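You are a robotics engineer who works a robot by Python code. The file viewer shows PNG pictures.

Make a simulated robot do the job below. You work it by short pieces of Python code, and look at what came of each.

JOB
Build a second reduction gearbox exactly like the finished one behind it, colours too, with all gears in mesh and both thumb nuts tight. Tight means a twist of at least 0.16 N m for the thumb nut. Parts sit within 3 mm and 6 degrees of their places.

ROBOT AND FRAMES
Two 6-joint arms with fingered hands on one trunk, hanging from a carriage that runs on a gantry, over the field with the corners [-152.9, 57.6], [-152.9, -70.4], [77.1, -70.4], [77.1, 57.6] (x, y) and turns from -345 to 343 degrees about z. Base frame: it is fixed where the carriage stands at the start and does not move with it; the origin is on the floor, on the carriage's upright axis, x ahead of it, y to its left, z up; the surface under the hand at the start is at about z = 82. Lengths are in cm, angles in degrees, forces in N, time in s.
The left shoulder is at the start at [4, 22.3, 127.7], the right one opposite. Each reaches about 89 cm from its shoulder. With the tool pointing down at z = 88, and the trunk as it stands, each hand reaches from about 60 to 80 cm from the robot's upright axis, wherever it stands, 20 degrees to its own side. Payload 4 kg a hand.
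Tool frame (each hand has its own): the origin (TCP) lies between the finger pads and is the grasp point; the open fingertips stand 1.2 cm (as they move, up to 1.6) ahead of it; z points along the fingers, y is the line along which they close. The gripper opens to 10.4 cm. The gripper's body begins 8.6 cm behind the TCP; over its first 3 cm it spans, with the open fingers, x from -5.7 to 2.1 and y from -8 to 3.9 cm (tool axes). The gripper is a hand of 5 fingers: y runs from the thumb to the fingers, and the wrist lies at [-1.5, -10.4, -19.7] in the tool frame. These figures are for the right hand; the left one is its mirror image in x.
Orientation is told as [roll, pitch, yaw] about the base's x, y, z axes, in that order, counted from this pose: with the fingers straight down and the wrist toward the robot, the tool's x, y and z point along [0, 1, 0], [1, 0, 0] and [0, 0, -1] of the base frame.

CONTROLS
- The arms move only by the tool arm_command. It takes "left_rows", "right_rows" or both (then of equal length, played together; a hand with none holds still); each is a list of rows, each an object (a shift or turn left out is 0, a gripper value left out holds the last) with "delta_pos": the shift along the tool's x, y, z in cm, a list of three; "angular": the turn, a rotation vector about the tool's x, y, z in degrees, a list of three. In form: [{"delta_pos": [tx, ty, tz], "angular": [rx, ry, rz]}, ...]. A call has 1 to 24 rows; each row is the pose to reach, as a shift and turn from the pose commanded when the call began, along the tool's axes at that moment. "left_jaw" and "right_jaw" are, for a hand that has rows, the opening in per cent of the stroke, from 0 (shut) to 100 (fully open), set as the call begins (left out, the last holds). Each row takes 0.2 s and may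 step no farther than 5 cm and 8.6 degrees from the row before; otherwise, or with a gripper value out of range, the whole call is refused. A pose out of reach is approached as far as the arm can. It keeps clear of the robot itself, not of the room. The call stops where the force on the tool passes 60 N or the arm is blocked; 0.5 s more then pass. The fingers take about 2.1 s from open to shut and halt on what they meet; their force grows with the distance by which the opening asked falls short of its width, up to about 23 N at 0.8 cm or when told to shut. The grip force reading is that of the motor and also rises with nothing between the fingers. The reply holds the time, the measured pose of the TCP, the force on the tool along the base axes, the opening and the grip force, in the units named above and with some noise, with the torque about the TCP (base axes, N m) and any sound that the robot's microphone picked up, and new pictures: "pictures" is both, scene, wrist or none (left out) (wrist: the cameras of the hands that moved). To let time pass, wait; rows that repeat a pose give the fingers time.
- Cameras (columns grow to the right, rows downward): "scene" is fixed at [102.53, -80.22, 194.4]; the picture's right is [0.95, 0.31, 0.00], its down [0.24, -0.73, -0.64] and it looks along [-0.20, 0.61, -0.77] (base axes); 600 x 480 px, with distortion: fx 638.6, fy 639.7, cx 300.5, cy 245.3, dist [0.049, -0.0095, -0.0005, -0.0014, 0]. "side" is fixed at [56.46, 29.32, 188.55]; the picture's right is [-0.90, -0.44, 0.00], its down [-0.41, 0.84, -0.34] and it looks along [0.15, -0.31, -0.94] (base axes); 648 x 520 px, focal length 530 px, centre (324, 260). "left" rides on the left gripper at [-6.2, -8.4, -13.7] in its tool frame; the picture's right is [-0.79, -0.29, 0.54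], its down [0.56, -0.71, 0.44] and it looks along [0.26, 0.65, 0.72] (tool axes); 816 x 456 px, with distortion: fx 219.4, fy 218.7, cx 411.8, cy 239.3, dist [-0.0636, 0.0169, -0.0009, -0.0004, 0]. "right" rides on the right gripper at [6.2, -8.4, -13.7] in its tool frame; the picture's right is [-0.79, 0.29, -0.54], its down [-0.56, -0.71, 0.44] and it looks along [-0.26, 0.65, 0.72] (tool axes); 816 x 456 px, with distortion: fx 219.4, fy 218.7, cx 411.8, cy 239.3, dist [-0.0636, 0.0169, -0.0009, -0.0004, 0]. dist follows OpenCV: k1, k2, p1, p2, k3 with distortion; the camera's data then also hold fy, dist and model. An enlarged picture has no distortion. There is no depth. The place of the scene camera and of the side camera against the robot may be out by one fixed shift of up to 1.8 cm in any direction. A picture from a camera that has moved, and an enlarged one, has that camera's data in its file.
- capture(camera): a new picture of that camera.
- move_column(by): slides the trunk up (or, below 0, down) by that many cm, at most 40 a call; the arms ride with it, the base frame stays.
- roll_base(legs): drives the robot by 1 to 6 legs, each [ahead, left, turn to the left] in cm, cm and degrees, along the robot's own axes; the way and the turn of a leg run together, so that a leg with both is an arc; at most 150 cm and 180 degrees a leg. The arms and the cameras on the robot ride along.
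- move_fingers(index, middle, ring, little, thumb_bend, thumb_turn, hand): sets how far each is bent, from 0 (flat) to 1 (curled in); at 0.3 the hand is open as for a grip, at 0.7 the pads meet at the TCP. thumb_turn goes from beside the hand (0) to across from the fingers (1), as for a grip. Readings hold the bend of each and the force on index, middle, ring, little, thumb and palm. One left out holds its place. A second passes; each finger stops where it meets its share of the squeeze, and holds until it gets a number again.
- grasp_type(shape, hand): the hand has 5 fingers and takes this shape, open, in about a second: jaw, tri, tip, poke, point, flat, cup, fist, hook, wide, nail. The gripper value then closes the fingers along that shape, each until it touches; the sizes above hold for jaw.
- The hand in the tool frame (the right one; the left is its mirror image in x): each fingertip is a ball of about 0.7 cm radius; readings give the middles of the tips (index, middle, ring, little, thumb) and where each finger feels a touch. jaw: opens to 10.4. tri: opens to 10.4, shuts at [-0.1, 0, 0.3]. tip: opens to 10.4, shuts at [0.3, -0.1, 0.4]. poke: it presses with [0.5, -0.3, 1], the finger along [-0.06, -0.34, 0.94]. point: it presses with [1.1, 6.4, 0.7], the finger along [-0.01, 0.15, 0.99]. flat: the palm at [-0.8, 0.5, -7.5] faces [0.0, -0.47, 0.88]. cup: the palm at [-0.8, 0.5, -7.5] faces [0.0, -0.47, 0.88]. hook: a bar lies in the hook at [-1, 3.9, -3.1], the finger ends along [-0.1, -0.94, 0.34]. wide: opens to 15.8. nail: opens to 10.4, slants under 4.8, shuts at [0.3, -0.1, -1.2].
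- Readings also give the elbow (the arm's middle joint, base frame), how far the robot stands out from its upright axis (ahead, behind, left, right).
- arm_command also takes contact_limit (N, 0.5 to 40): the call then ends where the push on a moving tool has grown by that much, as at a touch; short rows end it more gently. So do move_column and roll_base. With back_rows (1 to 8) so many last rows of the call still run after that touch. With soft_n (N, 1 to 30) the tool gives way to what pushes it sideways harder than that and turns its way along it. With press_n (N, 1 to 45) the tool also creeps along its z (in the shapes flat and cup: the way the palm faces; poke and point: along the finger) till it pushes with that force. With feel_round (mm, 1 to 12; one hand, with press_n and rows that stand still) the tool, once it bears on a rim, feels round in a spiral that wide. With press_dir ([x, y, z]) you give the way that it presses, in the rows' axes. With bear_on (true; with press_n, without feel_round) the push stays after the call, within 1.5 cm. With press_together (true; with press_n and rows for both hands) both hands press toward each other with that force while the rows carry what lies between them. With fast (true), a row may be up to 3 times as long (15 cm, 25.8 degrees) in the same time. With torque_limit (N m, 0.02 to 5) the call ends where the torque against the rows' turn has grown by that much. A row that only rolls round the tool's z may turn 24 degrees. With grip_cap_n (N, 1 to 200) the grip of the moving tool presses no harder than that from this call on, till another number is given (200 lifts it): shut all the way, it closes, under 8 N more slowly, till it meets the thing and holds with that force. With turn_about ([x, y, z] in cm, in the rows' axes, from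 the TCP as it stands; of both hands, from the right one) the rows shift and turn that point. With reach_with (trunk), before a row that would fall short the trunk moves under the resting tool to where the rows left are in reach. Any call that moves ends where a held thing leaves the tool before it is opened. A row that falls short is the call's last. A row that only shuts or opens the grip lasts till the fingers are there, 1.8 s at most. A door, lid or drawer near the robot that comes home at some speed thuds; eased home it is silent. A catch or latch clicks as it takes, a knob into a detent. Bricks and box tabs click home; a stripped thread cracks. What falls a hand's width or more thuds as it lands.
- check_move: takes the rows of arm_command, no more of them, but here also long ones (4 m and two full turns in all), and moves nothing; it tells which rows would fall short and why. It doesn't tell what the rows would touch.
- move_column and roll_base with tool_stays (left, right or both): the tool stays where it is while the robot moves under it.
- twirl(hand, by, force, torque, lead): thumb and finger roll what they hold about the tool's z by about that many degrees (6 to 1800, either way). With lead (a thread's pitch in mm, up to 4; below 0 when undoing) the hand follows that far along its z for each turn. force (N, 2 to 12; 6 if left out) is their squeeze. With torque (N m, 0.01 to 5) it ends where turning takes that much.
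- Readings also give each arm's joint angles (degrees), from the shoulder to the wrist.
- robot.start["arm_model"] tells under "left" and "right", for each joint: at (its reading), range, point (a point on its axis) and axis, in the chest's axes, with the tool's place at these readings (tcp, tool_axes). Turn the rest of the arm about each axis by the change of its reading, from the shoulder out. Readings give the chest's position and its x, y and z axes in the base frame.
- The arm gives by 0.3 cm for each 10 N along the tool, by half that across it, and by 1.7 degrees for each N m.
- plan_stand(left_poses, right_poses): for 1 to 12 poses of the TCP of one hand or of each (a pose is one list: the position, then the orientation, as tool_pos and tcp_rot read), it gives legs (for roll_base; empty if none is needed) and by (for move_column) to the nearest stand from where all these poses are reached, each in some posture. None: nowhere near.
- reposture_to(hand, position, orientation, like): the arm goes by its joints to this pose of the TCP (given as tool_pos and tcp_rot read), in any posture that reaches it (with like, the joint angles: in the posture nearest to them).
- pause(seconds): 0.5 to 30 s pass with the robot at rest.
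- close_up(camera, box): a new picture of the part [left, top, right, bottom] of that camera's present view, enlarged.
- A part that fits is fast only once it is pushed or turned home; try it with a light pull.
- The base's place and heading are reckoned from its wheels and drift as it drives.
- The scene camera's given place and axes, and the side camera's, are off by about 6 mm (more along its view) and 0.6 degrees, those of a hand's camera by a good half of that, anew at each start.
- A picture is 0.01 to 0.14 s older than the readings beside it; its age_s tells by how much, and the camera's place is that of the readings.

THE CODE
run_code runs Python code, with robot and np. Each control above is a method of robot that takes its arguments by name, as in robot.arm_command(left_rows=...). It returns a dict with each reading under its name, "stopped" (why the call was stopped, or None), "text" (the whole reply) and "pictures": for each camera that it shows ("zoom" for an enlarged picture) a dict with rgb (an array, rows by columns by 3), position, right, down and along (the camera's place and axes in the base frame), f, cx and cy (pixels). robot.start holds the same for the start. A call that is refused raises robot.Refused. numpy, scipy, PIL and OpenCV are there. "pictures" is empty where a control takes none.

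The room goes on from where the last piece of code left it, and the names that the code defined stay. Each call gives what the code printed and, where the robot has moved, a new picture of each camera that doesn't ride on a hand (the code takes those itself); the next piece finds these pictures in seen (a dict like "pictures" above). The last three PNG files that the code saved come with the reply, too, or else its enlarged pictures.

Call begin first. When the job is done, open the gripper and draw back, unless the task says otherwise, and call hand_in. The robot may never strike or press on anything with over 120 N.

Request:
begin()

```text
The code runs in /workdir/runs/start0.
time: 0.0
left_tool_pos: [59.18, 42.45, 105.3]
left_tcp_rot: [0.0, 0.1, 0.0]
left_force: [-0.3, -0.3, -0.5]
left_ft_torque: [0.04, 0.03, 0.04]
left_width: 10.37
left_grasp_force: 0.0
left_shape: jaw
left_bend: [0.3, 0.3, 0.3, 0.3, 0.3, 0.98]
left_finger forces: [0.0, 0.0, 0.0, 0.0, 0.0, 0.0]
left_fingertips: [[-1.09, 5.75, 0.26], [1.0, 5.85, 0.46], [3.13, 5.86, -0.02], [5.57, 5.5, -1.79], [0.01, -5.91, 0.25]]
left_joint angles: [36.4, 28.2, 0.0, 98.9, 28.4, -97.2, 4.2]
left_elbow: [24.1, 38.63, 105.02]
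right_tool_pos: [55.62, -32.29, 102.48]
right_tcp_rot: [0.0, 0.0, 0.0]
right_force: [-0.7, 0.4, -0.6]
right_ft_torque: [0.0, 0.02, -0.05]
right_width: 10.35
right_grasp_force: 0.1
right_shape: jaw
right_bend: [0.3, 0.3, 0.3, 0.3, 0.3, 0.98]
right_finger forces: [0.0, 0.0, 0.0, 0.0, 0.0, 0.0]
right_fingertips: [[1.15, 5.81, 0.36], [-1.01, 5.89, 0.33], [-3.15, 5.92, 0.04], [-5.45, 5.46, -1.79], [-0.02, -5.92, 0.18]]
right_joint angles: [29.1, 12.0, 0.0, 112.4, 12.2, -104.0, 4.7]
right_elbow: [22.98, -29.22, 99.96]
trunk travel left (down, up): [-45.0, 35.0]
robot x, y, heading: [-0.06, -0.23, 0.2]
stands out: [66.8, 9.4, 48.7, 38.6]
chest position: [-0.04, -0.02, 127.77]
chest axes: [[1.0, 0.0, 0.0], [0.0, 1.0, 0.0], [0.0, 0.0, 1.0]]
at 0 s; pictures: scene, side
```

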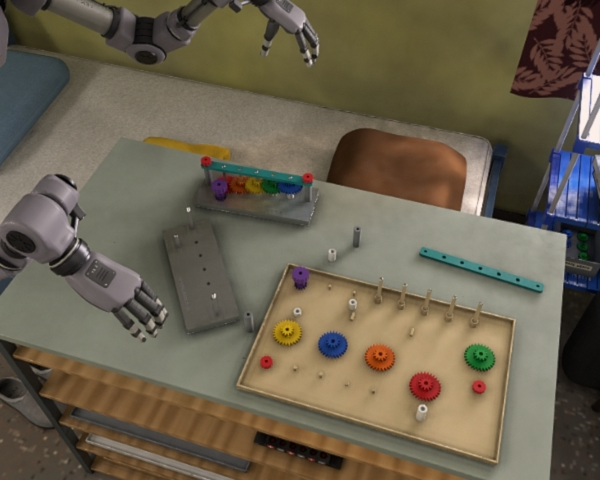

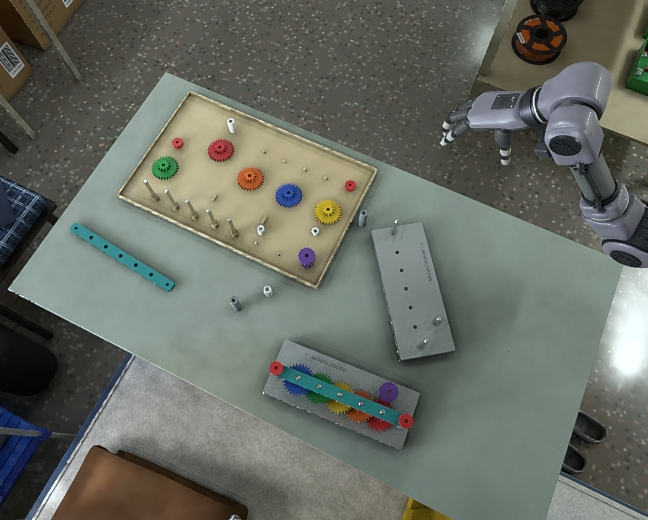

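```python
import numpy as np, cv2, time
from PIL import Image
print(robot.start.keys())
for k,v in robot.start['pictures'].items():
    print(k,{a:(b if a!='rgb' else b.shape) for a,b in v.items()})
print(robot.start['arm_model'])
def save(p,name):
    Image.fromarray(np.asarray(p['rgb']).astype(np.uint8)).save(name)
r=robot.close_up(camera='scene',box=[185,135,335,245]); z1=r['pictures']['zoom']; save(z1,'a.png')
print({a:(b if a!='rgb' else b.shape) for a,b in z1.items()})
r=robot.close_up(camera='side',box=[255,325,430,460]); z2=r['pictures']['zoom']; save(z2,'b.png')
r=robot.close_up(camera='side',box=[330,200,490,370]); z3=r['pictures']['zoom']; save(z3,'c.png')
print(r['text'])
```

```text
dict_keys(['stopped', 'text', 'time', 'left_tool_pos', 'left_tcp_rot', 'left_force', 'left_ft_torque', 'left_width', 'left_grasp_force', 'left_shape', 'left_bend', 'left_finger forces', 'left_fingertips', 'left_joint angles', 'left_elbow', 'right_tool_pos', 'right_tcp_rot', 'right_force', 'right_ft_torque', 'right_width', 'right_grasp_force', 'right_shape', 'right_bend', 'right_finger forces', 'right_fingertips', 'right_joint angles', 'right_elbow', 'trunk travel left (down, up)', 'robot x, y, heading', 'stands out', 'chest position', 'chest axes', 'pictures', 'arm_model'])
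scene {'position': array([102.53, -80.22, 194.4 ]), 'right': array([0.9516, 0.3072, 0.    ]), 'down': array([ 0.2352, -0.7283, -0.6436]), 'along': array([-0.1977,  0.6125, -0.7654]), 'f': 638.6, 'cx': 300.5, 'cy': 245.3, 'fy': 639.7, 'dist': array([ 0.049 , -0.0095, -0.0005, -0.0014,  0.    ]), 'model': 'radial', 'age_s': 0.036, 'rgb': (480, 600, 3)}
right {'position': array([ 46.92, -26.14, 116.18]), 'right': array([ 0.2874, -0.7896,  0.5421]), 'down': array([-0.7064, -0.557 , -0.4368]), 'along': array([ 0.6469, -0.2574, -0.7179]), 'f': 219.4, 'cx': 411.8, 'cy': 239.3, 'fy': 218.7, 'dist': array([-0.0636,  0.0169, -0.0009, -0.0004,  0.    ]), 'model': 'radial', 'age_s': 0.042, 'rgb': (456, 816, 3)}
left {'position': array([ 50.94,  36.08, 118.97]), 'right': array([-0.2894, -0.7884, -0.5429]), 'down': array([-0.7057,  0.5589, -0.4354]), 'along': array([ 0.6467,  0.2571, -0.7181]), 'f': 219.4, 'cx': 411.8, 'cy': 239.3, 'fy': 218.7, 'dist': array([-0.0636,  0.0169, -0.0009, -0.0004,  0.    ]), 'model': 'radial', 'age_s': 0.034, 'rgb': (456, 816, 3)}
side {'position': array([ 56.46,  29.32, 188.55]), 'right': array([-0.8974, -0.4412,  0.    ]), 'down': array([-0.4144,  0.8427, -0.3437]), 'along': array([ 0.1517, -0.3085, -0.9391]), 'f': 530.3, 'cx': 324.0, 'cy': 260.0, 'age_s': 0.042, 'rgb': (520, 648, 3)}
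{'left': {'at': [36.39, 28.21, 0.0, 98.9, 28.45, -97.22, 4.23], 'range': [[-66.0, 170.0], [-23.0, 147.0], [0.0, 0.0], [2.0, 144.0], [-164.0, 164.0], [-115.0, 115.0], [-172.0, 172.0]], 'point': [[4.0, 15.24, 0.0], [4.0, 22.3, 0.0], [9.4, 27.18, -7.32], [24.43, 38.56, -22.62], [33.43, 39.26, -17.58], [48.8, 43.96, -2.69], [52.11, 43.96, -7.08]], 'axis': [[0.0, -1.0, 0.0], [0.805, 0.0, 0.5933], [0.0, 0.0, 0.0], [0.2804, -0.8812, -0.3805], [-0.7145, 0.0731, -0.6958], [-0.0588, -0.9973, -0.0444], [-0.6019, 0.0, 0.7985]], 'slides': [False, False, False, False, False, False, False], 'tcp': [59.25, 42.46, -22.41], 'tool_axes': [[-0.0001, 1.0, 0.0], [1.0, 0.0001, 0.0002], [0.0002, 0.0, -1.0]]}, 'right': {'at': [29.13, 12.0, 0.0, 112.41, 12.24, -104.05, 4.67], 'range': [[-66.0, 170.0], [-23.0, 147.0], [0.0, 0.0], [2.0, 144.0], [-164.0, 164.0], [-115.0, 115.0], [-172.0, 172.0]], 'point': [[4.0, -15.23, 0.0], [4.0, -22.3, 0.0], [8.91, -24.44, -8.82], [23.03, -29.45, -27.93], [31.56, -29.25, -22.09], [45.11, -33.82, -5.49], [48.42, -33.82, -9.88]], 'axis': [[0.0, -1.0, 0.0], [-0.8735, 0.0, -0.4868], [0.0, 0.0, 0.0], [-0.1012, -0.9782, 0.1815], [0.626, 0.0792, 0.7758], [0.0651, -0.9967, 0.0493], [0.6019, -0.0002, -0.7986]], 'slides': [False, False, False, False, False, False, False], 'tcp': [55.56, -32.33, -25.21], 'tool_axes': [[-0.0001, 1.0, -0.0002], [1.0, 0.0001, 0.0001], [0.0001, -0.0002, -1.0]]}}
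{'position': array([102.53, -80.22, 194.4 ]), 'right': array([0.9516, 0.3072, 0.    ]), 'down': array([ 0.2352, -0.7283, -0.6436]), 'along': array([-0.1977,  0.6125, -0.7654]), 'f': 2558.9, 'cx': 461.7, 'cy': 460.0, 'age_s': 0.036, 'rgb': (479, 600, 3)}
3.06 times; it has an f, cx and cy of its own
at 0 s; pictures: a.png, b.png, c.png
```

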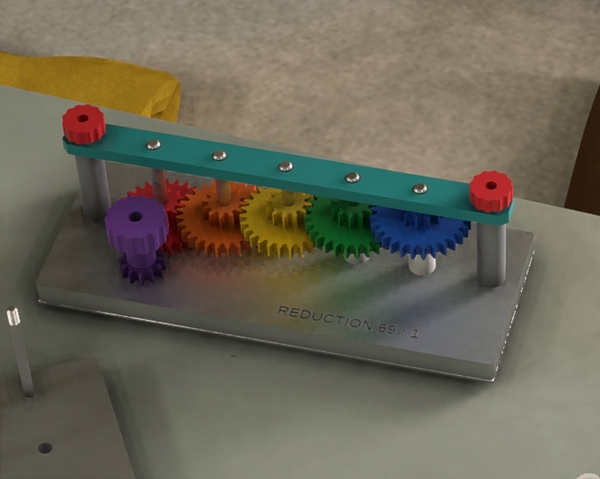

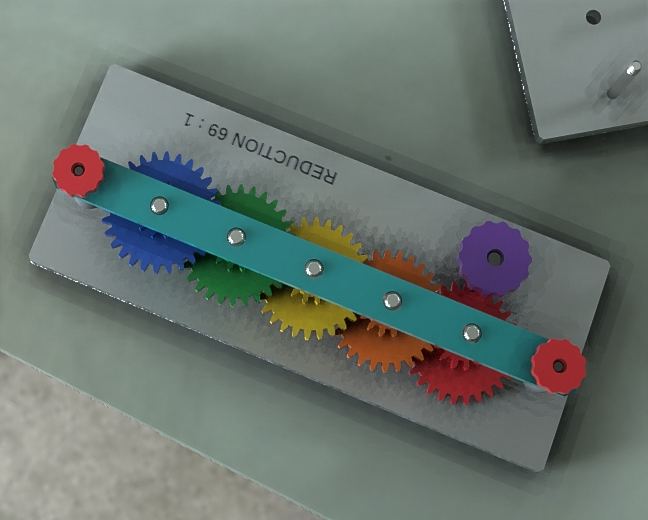

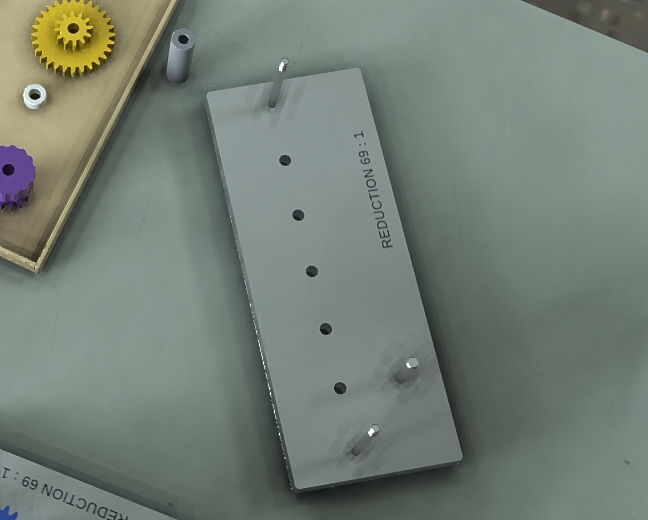

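```python
r=robot.close_up(camera='scene',box=[235,250,385,370]); save(r['pictures']['zoom'],'a.png')
r=robot.close_up(camera='scene',box=[360,265,530,440]); save(r['pictures']['zoom'],'b.png')
r=robot.close_up(camera='side',box=[110,85,390,310]); save(r['pictures']['zoom'],'c.png')
```

```text
at 0 s; pictures: a.png, b.png, c.png
```

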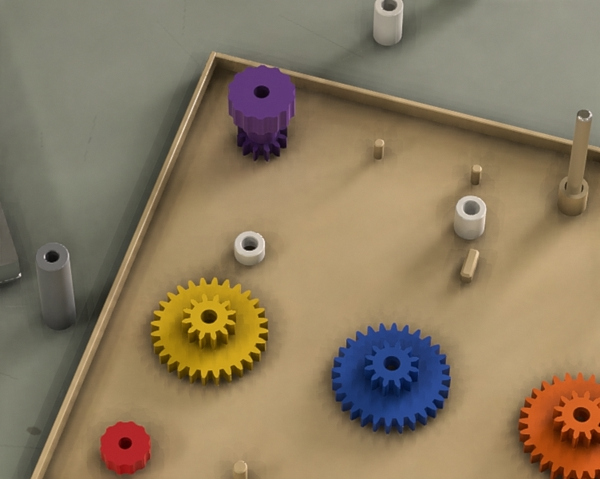

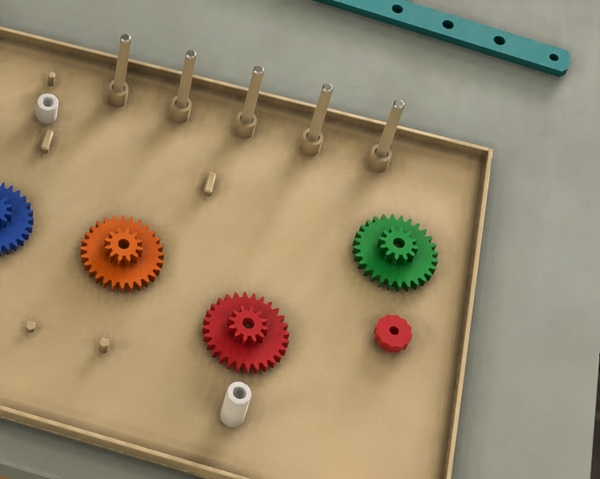

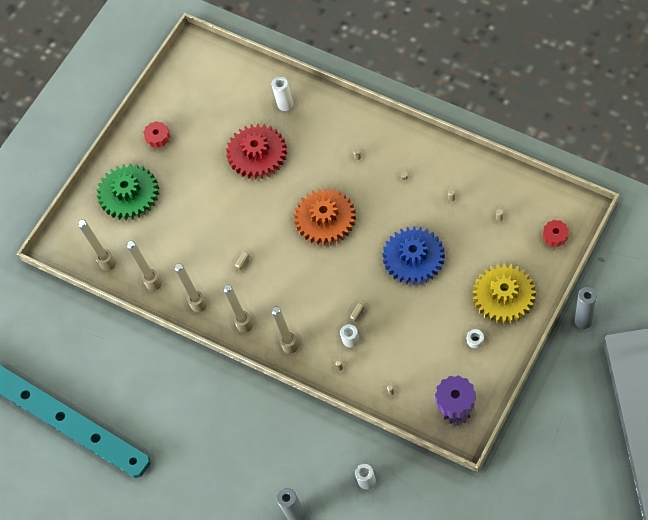

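```python
Z={}
def zoom(cam,box,name=None):
    r=robot.close_up(camera=cam,box=[int(b) for b in box]); p=r['pictures']['zoom']
    if name: save(p,name)
    return p
Z['m1']=zoom('scene',[190,145,270,215],'a.png')
Z['m2']=zoom('scene',[245,155,325,225],'b.png')
Z['m3']=zoom('scene',[155,195,265,340],'c.png')
```

```text
at 0 s; pictures: a.png, b.png, c.png
```

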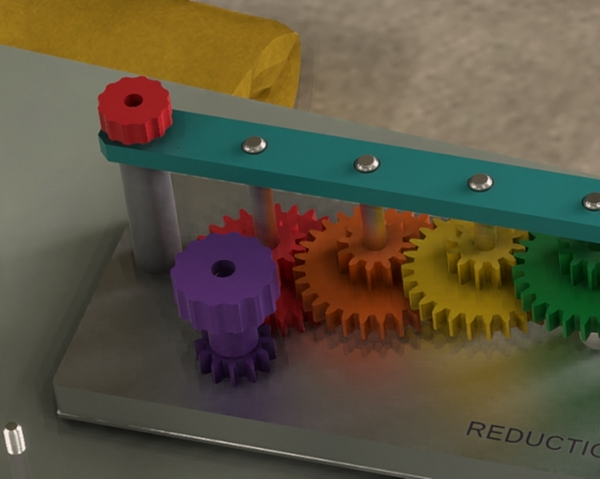

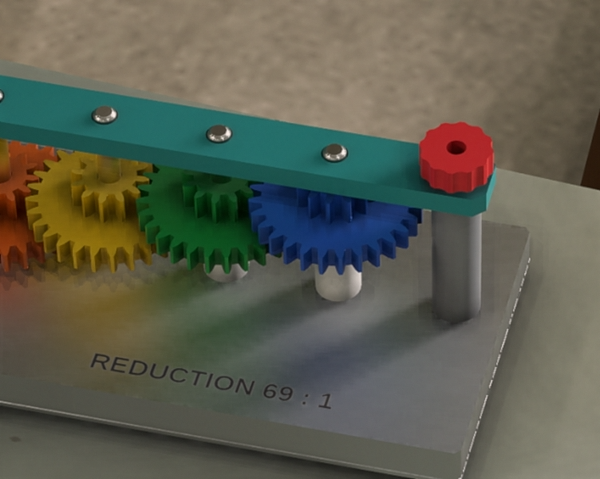

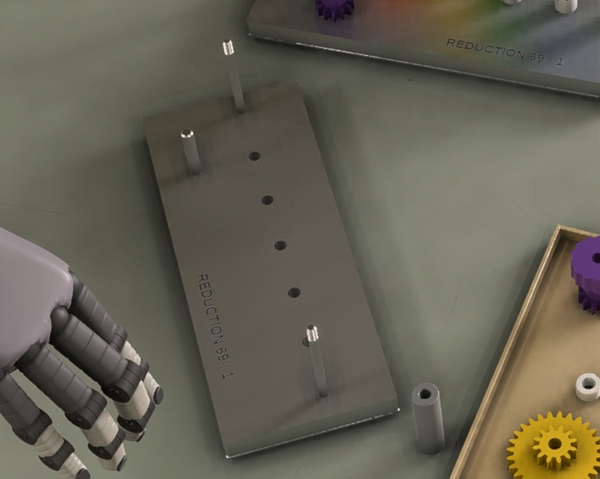

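```python
def Kof(p):
    fy=p.get('fy',p['f'])
    return np.array([[p['f'],0,p['cx']],[0,fy,p['cy']],[0,0,1.]])
def Rof(p): return np.array([p['right'],p['down'],p['along']],float)
def ray(p,uv):
    d=p.get('dist',None)
    if d is not None:
        xy=cv2.undistortPointsIter(np.array([[uv]],float),Kof(p),np.array(d,float),None,None,(3,100,1e-9))[0,0]
    else:
        K=Kof(p); xy=np.array([(uv[0]-K[0,2])/K[0,0],(uv[1]-K[1,2])/K[1,1]])
    v=Rof(p).T@np.array([xy[0],xy[1],1.]); return np.array(p['position'],float),v/np.linalg.norm(v)
def proj(p,X):
    X=np.atleast_2d(np.array(X,float)); c=(X-p['position'])@Rof(p).T
    d=p.get('dist',None); d=np.zeros(5) if d is None else np.array(d,float)
    uv=cv2.projectPoints(c,np.zeros(3),np.zeros(3),Kof(p),d)[0][:,0]
    return uv if len(uv)>1 else uv[0]
def onz(p,uv,z):
    o,v=ray(p,uv); return o+v*(z-o[2])/v[2]
def tri(obs):
    A=np.zeros((3,3));b=np.zeros(3);rs=[ray(p,uv) for p,uv in obs]
    for o,v in rs:
        M=np.eye(3)-np.outer(v,v);A+=M;b+=M@o
    X=np.linalg.solve(A,b)
    return X,[round(float(np.linalg.norm(np.cross(X-o,v))),2) for o,v in rs]
np.set_printoptions(precision=2,suppress=True,linewidth=160)
SC=robot.start['pictures']['scene'];SD=robot.start['pictures']['side']
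# holes in zoom m3 and z3
hs=[(254,156),(267,200),(280,245),(294,292.5),(307,342)]
hd=[(340,388),(325.5,329),(311.5,271.5),(298,215),(285,160)]
for a,b in zip(hs,hd): print('hole',*tri([(Z['m3'],a),(z3,b)]))
print('stud1 top',*tri([(Z['m3'],(227,41)),(z3,(374,429))]))
print('stud2 top',*tri([(Z['m3'],(312,329)),(z3,(285,61))]))
print('knob pin top',*tri([(Z['m3'],(187,132)),(z3,(412.5,362))]))
for a,b in [((153,144),(472,333)),((220,155),(392,300)),((285,166),(314,268)),((352,177),(236,236)),((419,188),(159,205)),((83,118),(559,366)),((492,186),(78,170)),((136,216),(495,258))]:
    print('model',*tri([(z1,a),(z2,b)]))
for n,a,b in [('yellow',(287,329),(329,210)),('blue',(333,341),(289,192)),('orange',(380,353),(250,175)),('red',(425,382),(220,147)),('green',(480,354),(163,165)),('knob',(300,273),(307,255)),('nut1',(266,361),(350,185)),('nut2',(479,386),(177,142)),('ax1',(380,277),(230,219)),('ax5',(480,303),(145,181)),('br1',(425,251),(167,284)),('br2',(538,287),(76,229)),('pil1',(248,314),(364,212)),('pil2',(357,228),(233,300))]:
    print(n,*tri([(SC,a),(SD,b)]))
save(robot.start['pictures']['right'],'a.png');save(robot.start['pictures']['left'],'b.png')
```

```text
hole [51.32  0.43 85.53] [0.67, 0.67]
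hole [53.69 -2.8  85.48] [0.67, 0.67]
hole [56.04 -6.03 85.48] [0.65, 0.65]
hole [58.42 -9.29 85.44] [0.65, 0.65]
hole [ 60.75 -12.57  85.38] [0.62, 0.62]
stud1 top [48.89  3.82 92.63] [0.62, 0.62]
stud2 top [ 63.28 -16.    92.41] [0.66, 0.66]
knob pin top [48.12 -1.96 89.52] [0.68, 0.68]
model [50.93 18.86 92.07] [0.67, 0.67]
model [54.98 19.16 92.07] [0.69, 0.69]
model [58.93 19.45 92.06] [0.66, 0.66]
model [62.94 19.75 92.06] [0.65, 0.65]
model [66.92 20.07 92.05] [0.63, 0.63]
model [46.77 18.56 93.24] [0.67, 0.67]
model [71.13 20.43 93.08] [0.69, 0.69]
model [51.25 14.91 90.01] [0.7, 0.7]
yellow [ 77.87 -15.    85.45] [0.73, 0.73]
blue [ 87.49 -14.99  85.65] [0.7, 0.7]
orange [ 97.   -14.88  85.82] [0.65, 0.65]
red [106.5  -18.24  85.66] [0.6, 0.6]
green [115.6   -8.82  85.4 ] [0.52, 0.52]
knob [76.79 -2.83 88.32] [0.62, 0.62]
nut1 [ 76.35 -22.75  84.91] [0.58, 0.58]
nut2 [116.32 -15.47  84.86] [0.6, 0.6]
ax1 [93.3  -1.71 92.12] [0.63, 0.63]
ax5 [113.31  -1.63  91.76] [0.52, 0.52]
br1 [100.53  14.29  84.49] [0.62, 0.62]
br2 [125.13  12.26  83.82] [0.71, 0.71]
pil1 [ 70.33 -16.21  89.13] [0.62, 0.62]
pil2 [85.21 12.11 89.32] [0.55, 0.55]
at 0 s; pictures: a.png, b.png
```

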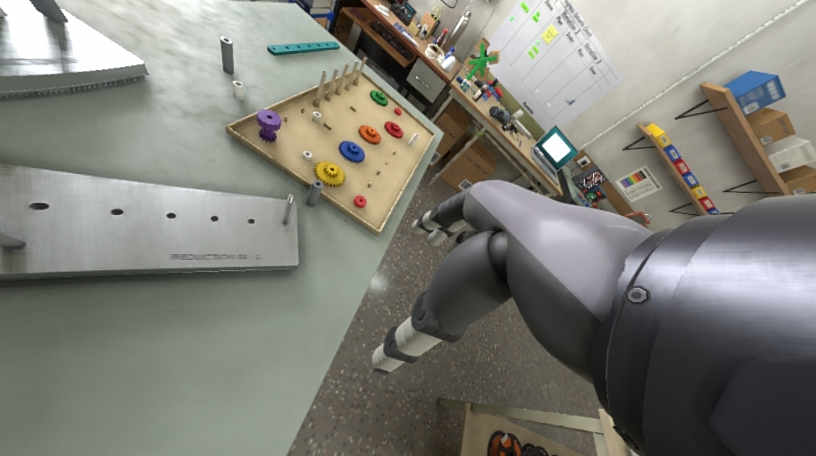

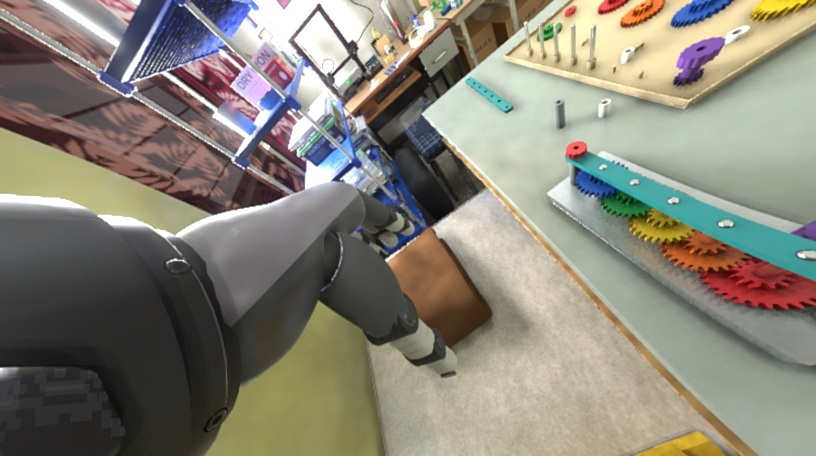

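```python
from scipy.spatial.transform import Rotation as Rot
from scipy.optimize import least_squares
R0=np.array([[0,1,0],[1,0,0],[0,0,-1.]]).T
def rpy2R(rpy): return Rot.from_euler('xyz',rpy,degrees=True).as_matrix()@R0
def R2rpy(R): return Rot.from_matrix(R@R0.T).as_euler('xyz',degrees=True)
AM=robot.start['arm_model']
def rod(a,t):
    K=np.array([[0,-a[2],a[1]],[a[2],0,-a[0]],[-a[1],a[0],0]]);return np.eye(3)+np.sin(t)*K+(1-np.cos(t))*K@K
JI=[0,1,3,4,5,6]
def fk(h,q,full=False):
    m=AM[h];R=np.eye(3);t=np.zeros(3);ax=[];pt=[]
    for i in JI:
        a=np.array(m['axis'][i]);a=a/np.linalg.norm(a);p=np.array(m['point'][i])
        ax.append(R@a);pt.append(R@p+t)
        Ri=rod(a,np.radians(q[i]-m['at'][i]));ti=p-Ri@p
        t=R@ti+t;R=R@Ri
    P=R@np.array(m['tcp'])+t;Rt=R@np.array(m['tool_axes']).T
    return (P,Rt,np.array(ax),np.array(pt)) if full else (P,Rt)
def ik(h,P,R,q0=None):
    q=np.array(AM[h]['at'] if q0 is None else q0,float);rg=np.array(AM[h]['range'])
    for it in range(60):
        p,r,ax,pt=fk(h,q,True)
        e=np.r_[P-p,20*Rot.from_matrix(R@r.T).as_rotvec()]
        if np.linalg.norm(e)<0.02: break
        J=np.r_[np.cross(ax,p-pt).T,20*ax.T]
        dq=np.degrees(np.linalg.solve(J.T@J+0.5*np.eye(6),J.T@e));dq*=min(1,15/np.abs(dq).max())
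        q[JI]+=dq;q=np.clip(q,rg[:,0],rg[:,1])
    marg=np.min(np.minimum(q-rg[:,0],rg[:,1]-q)[JI])
    return q,np.linalg.norm(e),marg
for dz in [-38,-48,-58]:
  for yaw in [0,35]:
    print('tool z rel chest',dz,'yaw',yaw)
    ys=list(range(30,-71,-10))
    print('    ',' '.join('%4d'%y for y in ys))
    for x in range(20,91,10):
        row=[]
        for y in ys:
            q,e,m=ik('right',np.array([x,y,dz]),rpy2R([0,0,yaw]))
            row.append('%4d'%m if e<0.1 else '   .')
        print('%4d'%x,' '.join(row))
```

```text
tool z rel chest -38 yaw 0
       30   20   10    0  -10  -20  -30  -40  -50  -60  -70
  20    .    .    .    .    .    .    .    .    .    .    .
  30    .    .    .    .    .    .    .    .    .    .    .
  40    .    .    .    .    .    .   10   14    .    .   32
  50    .    .    .    .    .    6   27   31   41   57   53
  60    .    .    .    .    .   11   27   38   44   49    .
  70    .    .    .    .    4   15   26   36   31    .    .
  80    .    .    .    .    .    .    .    .    .    .    .
  90    .    .    .    .    .    .    .    .    .    .    .
tool z rel chest -38 yaw 35
       30   20   10    0  -10  -20  -30  -40  -50  -60  -70
  20    .    .    .    .    .    .    .    .    .    .    .
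  30    .    .    .    .    .    .    .    .    .    .    .
  40    .    .    .    .    .   10   12   20    .   40   38
  50    .    .    .    .    .   19   27   38   43   38    .
  60    .    .    .    .    6   21   28   32   34    .    .
  70    .    .    .    1   11   21   32   28    .    .    .
  80    .    .    .    .    .    .    .    .    .    .    .
  90    .    .    .    .    .    .    .    .    .    .    .
tool z rel chest -48 yaw 0
       30   20   10    0  -10  -20  -30  -40  -50  -60  -70
  20    .    .    .    .    .    .    6    .    .    .    .
  30    .    .    .    .    .    .   12   19    .    .   18
  40    .    .    .    .    .    4   24   28   38   45   62
  50    .    .    .    .    .    9   28   45   55   63    .
  60    .    .    .    .    1   13   26   39   49   21    .
  70    .    .    .    0    6   16   25   30    .    .    .
  80    .    .    .    .    .    .    .    .    .    .    .
  90    .    .    .    .    .    .    .    .    .    .    .
tool z rel chest -48 yaw 35
       30   20   10    0  -10  -20  -30  -40  -50  -60  -70
  20    .    .    .    .    .    1    7    .    .    .    7
  30    .    .    .    .    .   10   13   16    .   15   48
  40    .    .    .    .    .   20   25   33   47   57    .
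  50    .    .    .    .    3   21   39   46   48   41    .
  60    .    .    .    .    8   21   34   44   33    .    .
  70    .    .    .    .   12   22    .    .    .    .    .
  80    .    .    .    .    .    .    .    .    .    .    .
  90    .    .    .    .    .    .    .    .    .    .    .
tool z rel chest -58 yaw 0
       30   20   10    0  -10  -20  -30  -40  -50  -60  -70
  20    .    .    .    .    .    4   18   15   12   13   24
  30    .    .    .    .    .    7   29   32   31   35   51
  40    .    .    .    .    .   10   28   45   52   60    .
  50    .    .    .    .    0   13   27   40   51   40    .
  60    .    .    .    .    5   15   26   36   23    .    .
  70    .    .    .    .    .    .    .    .    .    .    .
  80    .    .    .    .    .    .    .    .    .    .    .
  90    .    .    .    .    .    .    .    .    .    .    .
tool z rel chest -58 yaw 35
       30   20   10    0  -10  -20  -30  -40  -50  -60  -70
  20    .    .    .    .    .   20   20   15   16   28    .
  30    .    .    .    .    .   21   31   35   38   51    .
  40    .    .    .    .    3   21   39   51   61   42    .
  50    .    .    .    .    8   21   35   47   48    .    .
  60    .    .    .    2   11   22   32   23    .    .    .
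  70    .    .    .    .    .    .    .    .    .    .    .
  80    .    .    .    .    .    .    .    .    .    .    .
  90    .    .    .    .    .    .    .    .    .    .    .
at 0 s; pictures: none, as the robot has not moved
```

```python
S={}
def upd(r):
    S.update({k:v for k,v in r.items() if k not in('pictures',)})
    if r.get('stopped'): print('STOPPED:',r['stopped'])
    return r
r=upd(robot.move_column(by=12)); print(r['text'])
r=upd(robot.roll_base(legs=[[-6,-6,0],[0,0,40]])); print(r['text'])
p=robot.capture(camera='right')['pictures']['right'];save(p,'a.png')
p=robot.capture(camera='left')['pictures']['left'];save(p,'b.png')
```

```text
time: 2.0
left_tool_pos: [59.27, 42.43, 117.16]
left_tcp_rot: [0.0, 0.1, 0.0]
left_force: [-0.3, -0.8, 1.1]
left_ft_torque: [0.01, 0.02, 0.01]
left_width: 10.37
left_grasp_force: 0.0
left_shape: jaw
left_bend: [0.3, 0.3, 0.3, 0.3, 0.3, 0.98]
left_finger forces: [0.1, 0.1, 0.1, 0.0, 0.0, 0.0]
left_fingertips: [[-1.09, 5.75, 0.26], [1.0, 5.85, 0.46], [3.13, 5.86, -0.02], [5.57, 5.5, -1.79], [0.01, -5.91, 0.25]]
left_joint angles: [36.3, 28.2, 0.0, 98.8, 28.4, -97.1, 4.2]
left_elbow: [24.25, 38.48, 117.18]
right_tool_pos: [55.56, -32.38, 114.39]
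right_tcp_rot: [0.0, 0.0, 0.0]
right_force: [0.7, -0.1, -0.9]
right_ft_torque: [0.0, 0.03, -0.02]
right_width: 10.35
right_grasp_force: 0.1
right_shape: jaw
right_bend: [0.3, 0.3, 0.3, 0.3, 0.3, 0.98]
right_finger forces: [0.0, 0.0, 0.0, 0.1, 0.0, 0.0]
right_fingertips: [[1.15, 5.81, 0.36], [-1.01, 5.89, 0.33], [-3.15, 5.92, 0.04], [-5.45, 5.46, -1.79], [-0.02, -5.92, 0.18]]
right_joint angles: [29.0, 12.0, 0.0, 112.4, 12.2, -103.9, 4.6]
right_elbow: [22.94, -29.44, 111.52]
trunk travel left (down, up): [-57.0, 23.0]
robot x, y, heading: [-0.06, -0.23, 0.2]
stands out: [66.9, 9.4, 48.7, 38.6]
chest position: [-0.09, -0.09, 139.7]
chest axes: [[1.0, 0.0, 0.0], [0.0, 1.0, 0.0], [0.0, 0.0, 1.0]]
time: 5.1
left_tool_pos: [12.19, 64.72, 117.15]
left_tcp_rot: [0.0, 0.0, 40.1]
left_force: [-0.3, 0.5, 0.7]
left_ft_torque: [0.02, -0.04, 0.02]
left_width: 10.37
left_grasp_force: 0.0
left_shape: jaw
left_bend: [0.3, 0.3, 0.3, 0.3, 0.3, 0.98]
left_finger forces: [0.1, 0.0, 0.1, 0.0, 0.0, 0.0]
left_fingertips: [[-1.09, 5.75, 0.26], [1.0, 5.85, 0.46], [3.13, 5.86, -0.02], [5.57, 5.5, -1.79], [0.01, -5.91, 0.25]]
left_joint angles: [36.3, 28.2, 0.0, 98.9, 28.5, -97.1, 4.2]
left_elbow: [-12.2, 39.53, 117.11]
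right_tool_pos: [57.29, 4.95, 114.4]
right_tcp_rot: [-0.1, 0.0, 39.9]
right_force: [0.1, 0.8, 0.4]
right_ft_torque: [0.02, 0.01, -0.01]
right_width: 10.37
right_grasp_force: 0.0
right_shape: jaw
right_bend: [0.3, 0.3, 0.3, 0.3, 0.3, 0.98]
right_finger forces: [0.0, 0.1, 0.0, 0.1, 0.1, 0.0]
right_fingertips: [[1.15, 5.81, 0.36], [-1.01, 5.89, 0.33], [-3.15, 5.92, 0.04], [-5.45, 5.46, -1.79], [-0.02, -5.92, 0.18]]
right_joint angles: [29.1, 12.0, 0.0, 112.4, 12.2, -104.0, 4.6]
right_elbow: [30.32, -13.71, 111.7]
trunk travel left (down, up): [-57.0, 23.0]
robot x, y, heading: [-5.84, -6.25, 39.9]
stands out: [66.9, 9.4, 48.7, 38.6]
chest position: [-5.87, -5.93, 139.76]
chest axes: [[0.7664, 0.6423, 0.0], [-0.6423, 0.7664, -0.0001], [-0.0001, 0.0001, 1.0]]
at 5 s; pictures: scene, side, a.png, b.png
```

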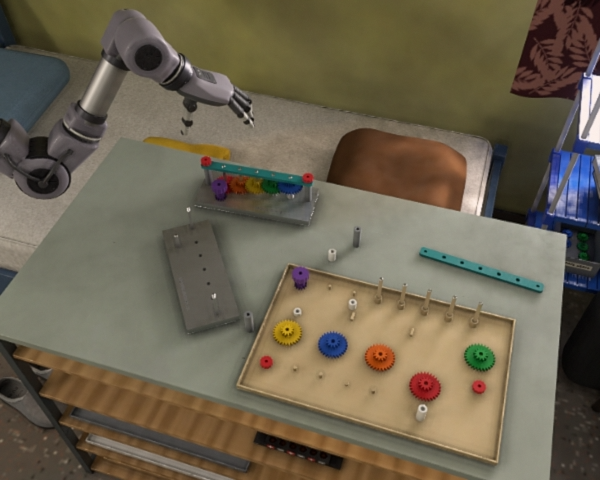

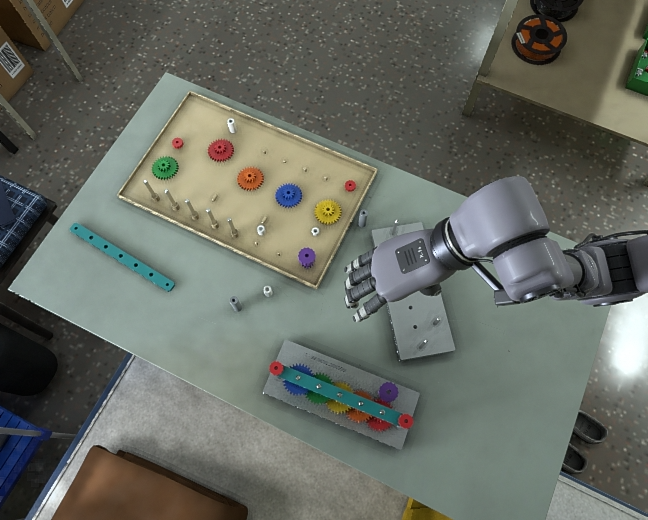

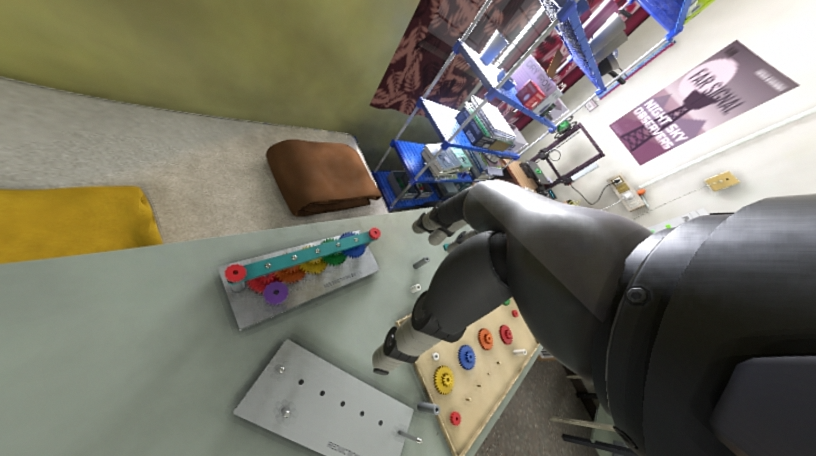

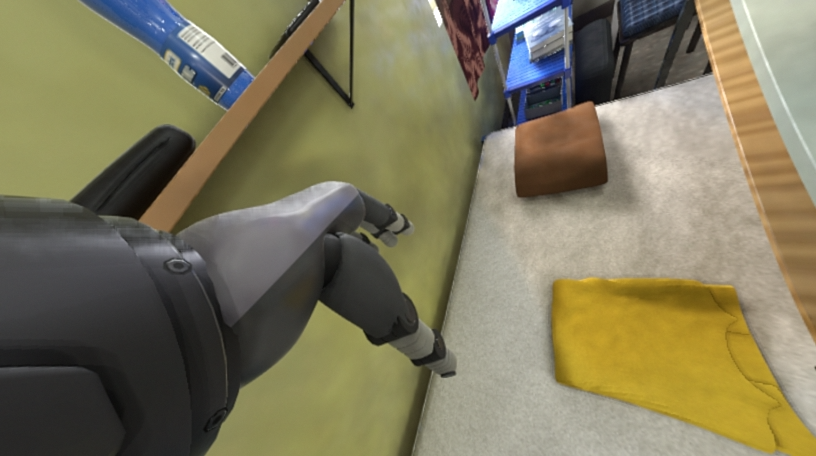

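```python
def pose(h='right',r=None):
    r=S if r is None else r
    return np.array(r[h+'_tool_pos'],float),rpy2R(r[h+'_tcp_rot'])
def mkrows(P0,Rr0,P,R,step=3.0,astep=6.0,nmin=1,ease=True):
    d=Rr0.T@(np.array(P,float)-P0);w=Rot.from_matrix(Rr0.T@R).as_rotvec(degrees=True)
    n=int(max(nmin,np.ceil(np.linalg.norm(d)/step),np.ceil(np.linalg.norm(w)/astep)))
    return [dict(delta_pos=(d*(i+1)/n).tolist(),angular=(w*(i+1)/n).tolist()) for i in range(n)]
def move(P=None,R=None,h='right',step=3.0,astep=6.0,jaw=None,hold=0,**kw):
    P0,Rr0=pose(h)
    P=P0 if P is None else np.array(P,float);R=Rr0 if R is None else (rpy2R(R) if np.ndim(R)==1 else R)
    for k in range(6):
        P0,Rr0=pose(h)
        rows=mkrows(P0,Rr0,P,R,step,astep);last=len(rows)+hold<=24
        rows=rows+[rows[-1]]*hold if last else rows[:20]
        a={h+'_rows':rows}
        if jaw is not None: a[h+'_jaw']=jaw
        r=upd(robot.arm_command(**a,**kw))
        if last or r['stopped']: break
    return r
def st(h='right'):
    print('t',S['time'],'P',S[h+'_tool_pos'],'rot',S[h+'_tcp_rot'],'F',S[h+'_force'],'w',S[h+'_width'],'gf',S[h+'_grasp_force'],'ff',S[h+'_finger forces'])
C=np.array(S['chest position']);Rc=np.array(S['chest axes']).T
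for tgt in [(50,28,-26),(45,30,-28),(42,32,-30),(55,25,-24)]:
    print(tgt,ik('left',np.array(tgt),rpy2R([0,0,-10])))
for i in range(4):
    r=robot.capture(camera='right');print(r.keys() if i==0 else '',r.get('right_tool_pos'),r.get('right_tcp_rot'),r['pictures']['right']['position'],r['pictures']['right']['along'].tolist())
for i in range(4):
    r=robot.pause(seconds=0.5);print(r.get('right_tool_pos'),r.get('right_tcp_rot'),r['right_force'])
```

```text
(50, 28, -26) (array([  22.09,    8.48,    0.  ,  125.1 ,   15.1 , -109.6 ,   -0.67]), np.float64(0.0011073996469610284), np.float64(5.403908226899432))
(45, 30, -28) (array([  10.53,   19.7 ,    0.  ,  134.66,   24.42, -104.83,    7.9 ]), np.float64(3.4500381896249465e-05), np.float64(9.341373653228402))
(42, 32, -30) (array([ -1.01,  33.94,   0.  , 138.73,  31.82, -92.72,  17.29]), np.float64(0.00015163250657455657), np.float64(5.26710690073628))
(55, 25, -24) (array([  31.55,   -0.53,    0.  ,  114.32,    5.8 , -109.21,   -6.15]), np.float64(0.00019428189931262467), np.float64(5.792528833875238))
dict_keys(['stopped', 'text', 'taken', 'pictures']) None None [ 46.86   4.39 127.97] [0.6618, 0.2166, -0.7177]
 None None [ 46.86   4.39 127.97] [0.6618, 0.2166, -0.7177]
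 None None [ 46.86   4.39 127.97] [0.6618, 0.2166, -0.7177]
 None None [ 46.86   4.39 127.97] [0.6618, 0.2166, -0.7177]
[57.27, 4.98, 114.39] [0.0, 0.0, 39.9] [0.1, 0.7, -0.1]
[57.27, 4.99, 114.39] [0.0, 0.0, 39.9] [0.3, 0.4, -0.8]
[57.27, 4.99, 114.39] [0.0, 0.0, 39.9] [0.8, -0.7, 0.1]
[57.27, 4.99, 114.39] [0.0, 0.0, 39.9] [-0.3, 1.4, 0.0]
at 7 s; pictures: scene, side
```

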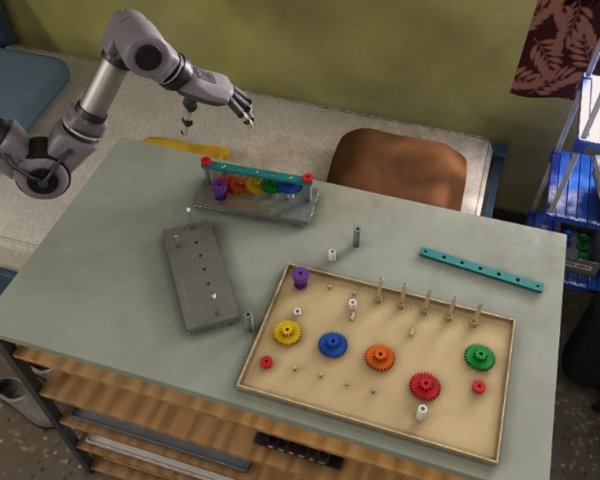

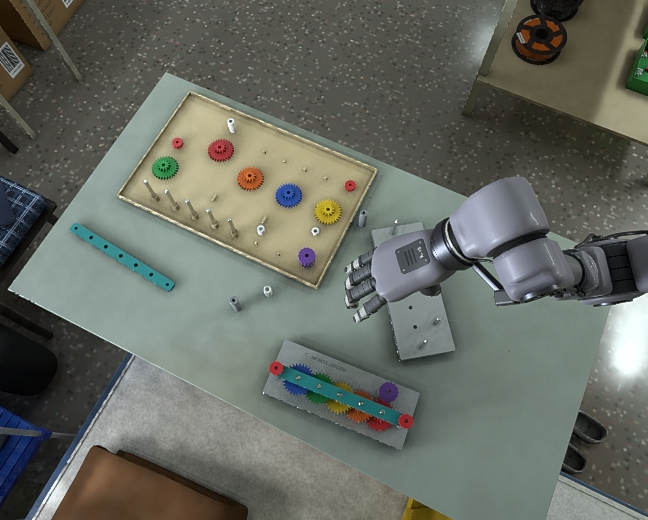

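```python
upd(r)
P=C+Rc@np.array([49,27,-27.])
r=move(P,[0,0,28],h='left');st('left');print(S['left_joint angles'],S['stands out'],S['chest position'])
ims=[]
for sh in ['tip','tri','nail']:
    r=upd(robot.grasp_type(shape=sh,hand='right'));print(sh,S['right_fingertips'],S['right_bend'])
    for j in [50,25,8]:
        r=move(jaw=j,hold=6);print('  ',j,S['right_width'],S['right_fingertips'],S['right_bend'])
    p=zoom('right',[280,170,560,400]);a=cv2.resize(p['rgb'],(600,335))
    p=zoom('scene',[150,50,280,150]);b=cv2.resize(p['rgb'],(419,335))
    ims.append(np.hstack([a,b]))
    r=move(jaw=60,hold=5)
Image.fromarray(np.vstack(ims)).save('a.png');st()
```

```text
t 9.0 P [14.09, 46.25, 112.82] rot [0.1, -0.1, 28.3] F [-0.2, -0.4, 0.6] w 10.37 gf 0.0 ff [0.1, 0.1, 0.0, 0.1, 0.1, 0.0]
[20.0, 6.5, 0.0, 126.7, 14.0, -109.4, -2.9] [63.1, 9.4, 34.7, 38.5] [-5.89, -5.92, 139.76]
tip [[1.14, 5.65, 0.32], [-1.04, -0.36, -4.35], [-2.67, -0.72, -5.12], [-4.21, -1.08, -5.51], [-0.02, -5.92, 0.18]] [0.32, 0.9, 0.93, 0.92, 0.3, 0.98]
   50 5.25 [[0.75, 3.21, 0.41], [-1.07, -0.45, -4.69], [-2.64, -0.76, -5.49], [-4.2, -1.04, -6.18], [-0.05, -3.5, 0.29]] [0.51, 0.93, 0.95, 0.96, 0.5, 1.0]
   25 2.69 [[0.76, 1.88, 0.48], [-1.07, -0.45, -4.69], [-2.64, -0.76, -5.49], [-4.2, -1.04, -6.18], [0.03, -2.11, 0.22]] [0.6, 0.93, 0.95, 0.96, 0.59, 1.0]
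   8 1.02 [[0.62, 1.05, 0.42], [-1.06, -0.28, -4.64], [-2.64, -0.76, -5.49], [-4.2, -1.04, -6.18], [0.01, -1.21, 0.31]] [0.68, 0.93, 0.95, 0.96, 0.66, 1.0]
tri [[1.01, 5.85, 0.3], [-1.08, 5.22, 0.46], [-2.64, -0.76, -5.49], [-4.2, -1.04, -6.18], [0.05, -5.91, 0.2]] [0.3, 0.35, 0.95, 0.96, 0.34, 0.98]
   50 5.15 [[0.89, 3.23, 0.41], [-0.98, 3.27, 0.35], [-2.64, -0.76, -5.49], [-4.16, -0.98, -6.09], [-0.01, -3.4, 0.35]] [0.5, 0.5, 0.95, 0.96, 0.5, 1.0]
   25 2.61 [[0.74, 2.02, 0.41], [-0.94, 2.01, 0.41], [-2.64, -0.76, -5.49], [-4.2, -0.92, -6.25], [0.04, -2.13, 0.29]] [0.6, 0.6, 0.95, 0.96, 0.6, 1.0]
   8 0.98 [[0.67, 1.13, 0.4], [-0.96, 1.03, 0.4], [-2.56, -0.74, -5.58], [-4.2, -0.92, -6.25], [0.02, -1.18, 0.32]] [0.67, 0.67, 0.95, 0.96, 0.66, 1.0]
nail [[1.08, 5.7, 0.31], [-1.05, -0.37, -4.53], [-2.56, -0.74, -5.58], [-4.2, -0.92, -6.25], [-0.02, -5.94, 0.21]] [0.32, 0.92, 0.95, 0.96, 0.33, 0.98]
   50 5.18 [[0.89, 3.13, -0.98], [-0.95, -0.37, -4.54], [-2.6, -0.75, -5.44], [-4.2, -0.92, -6.25], [0.02, -3.41, -0.99]] [0.57, 0.93, 0.95, 0.96, 0.38, 1.0]
   25 2.52 [[0.81, 1.92, -1.16], [-0.95, -0.37, -4.54], [-2.63, -0.77, -5.49], [-4.2, -0.92, -6.25], [0.07, -2.1, -1.34]] [0.71, 0.93, 0.95, 0.96, 0.5, 1.0]
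   8 0.81 [[0.71, 1.04, -1.23], [-0.95, -0.37, -4.54], [-2.63, -0.77, -5.49], [-4.2, -0.92, -6.25], [0.12, -1.18, -1.22]] [0.74, 0.93, 0.95, 0.96, 0.5, 1.0]
t 42.1 P [57.27, 4.99, 114.39] rot [0.0, 0.0, 39.9] F [-0.7, -0.6, 0.0] w 6.22 gf 0.0 ff [0.0, 0.0, 0.0, 0.1, 0.0, 0.1]
at 42 s; pictures: scene, side, a.png
```

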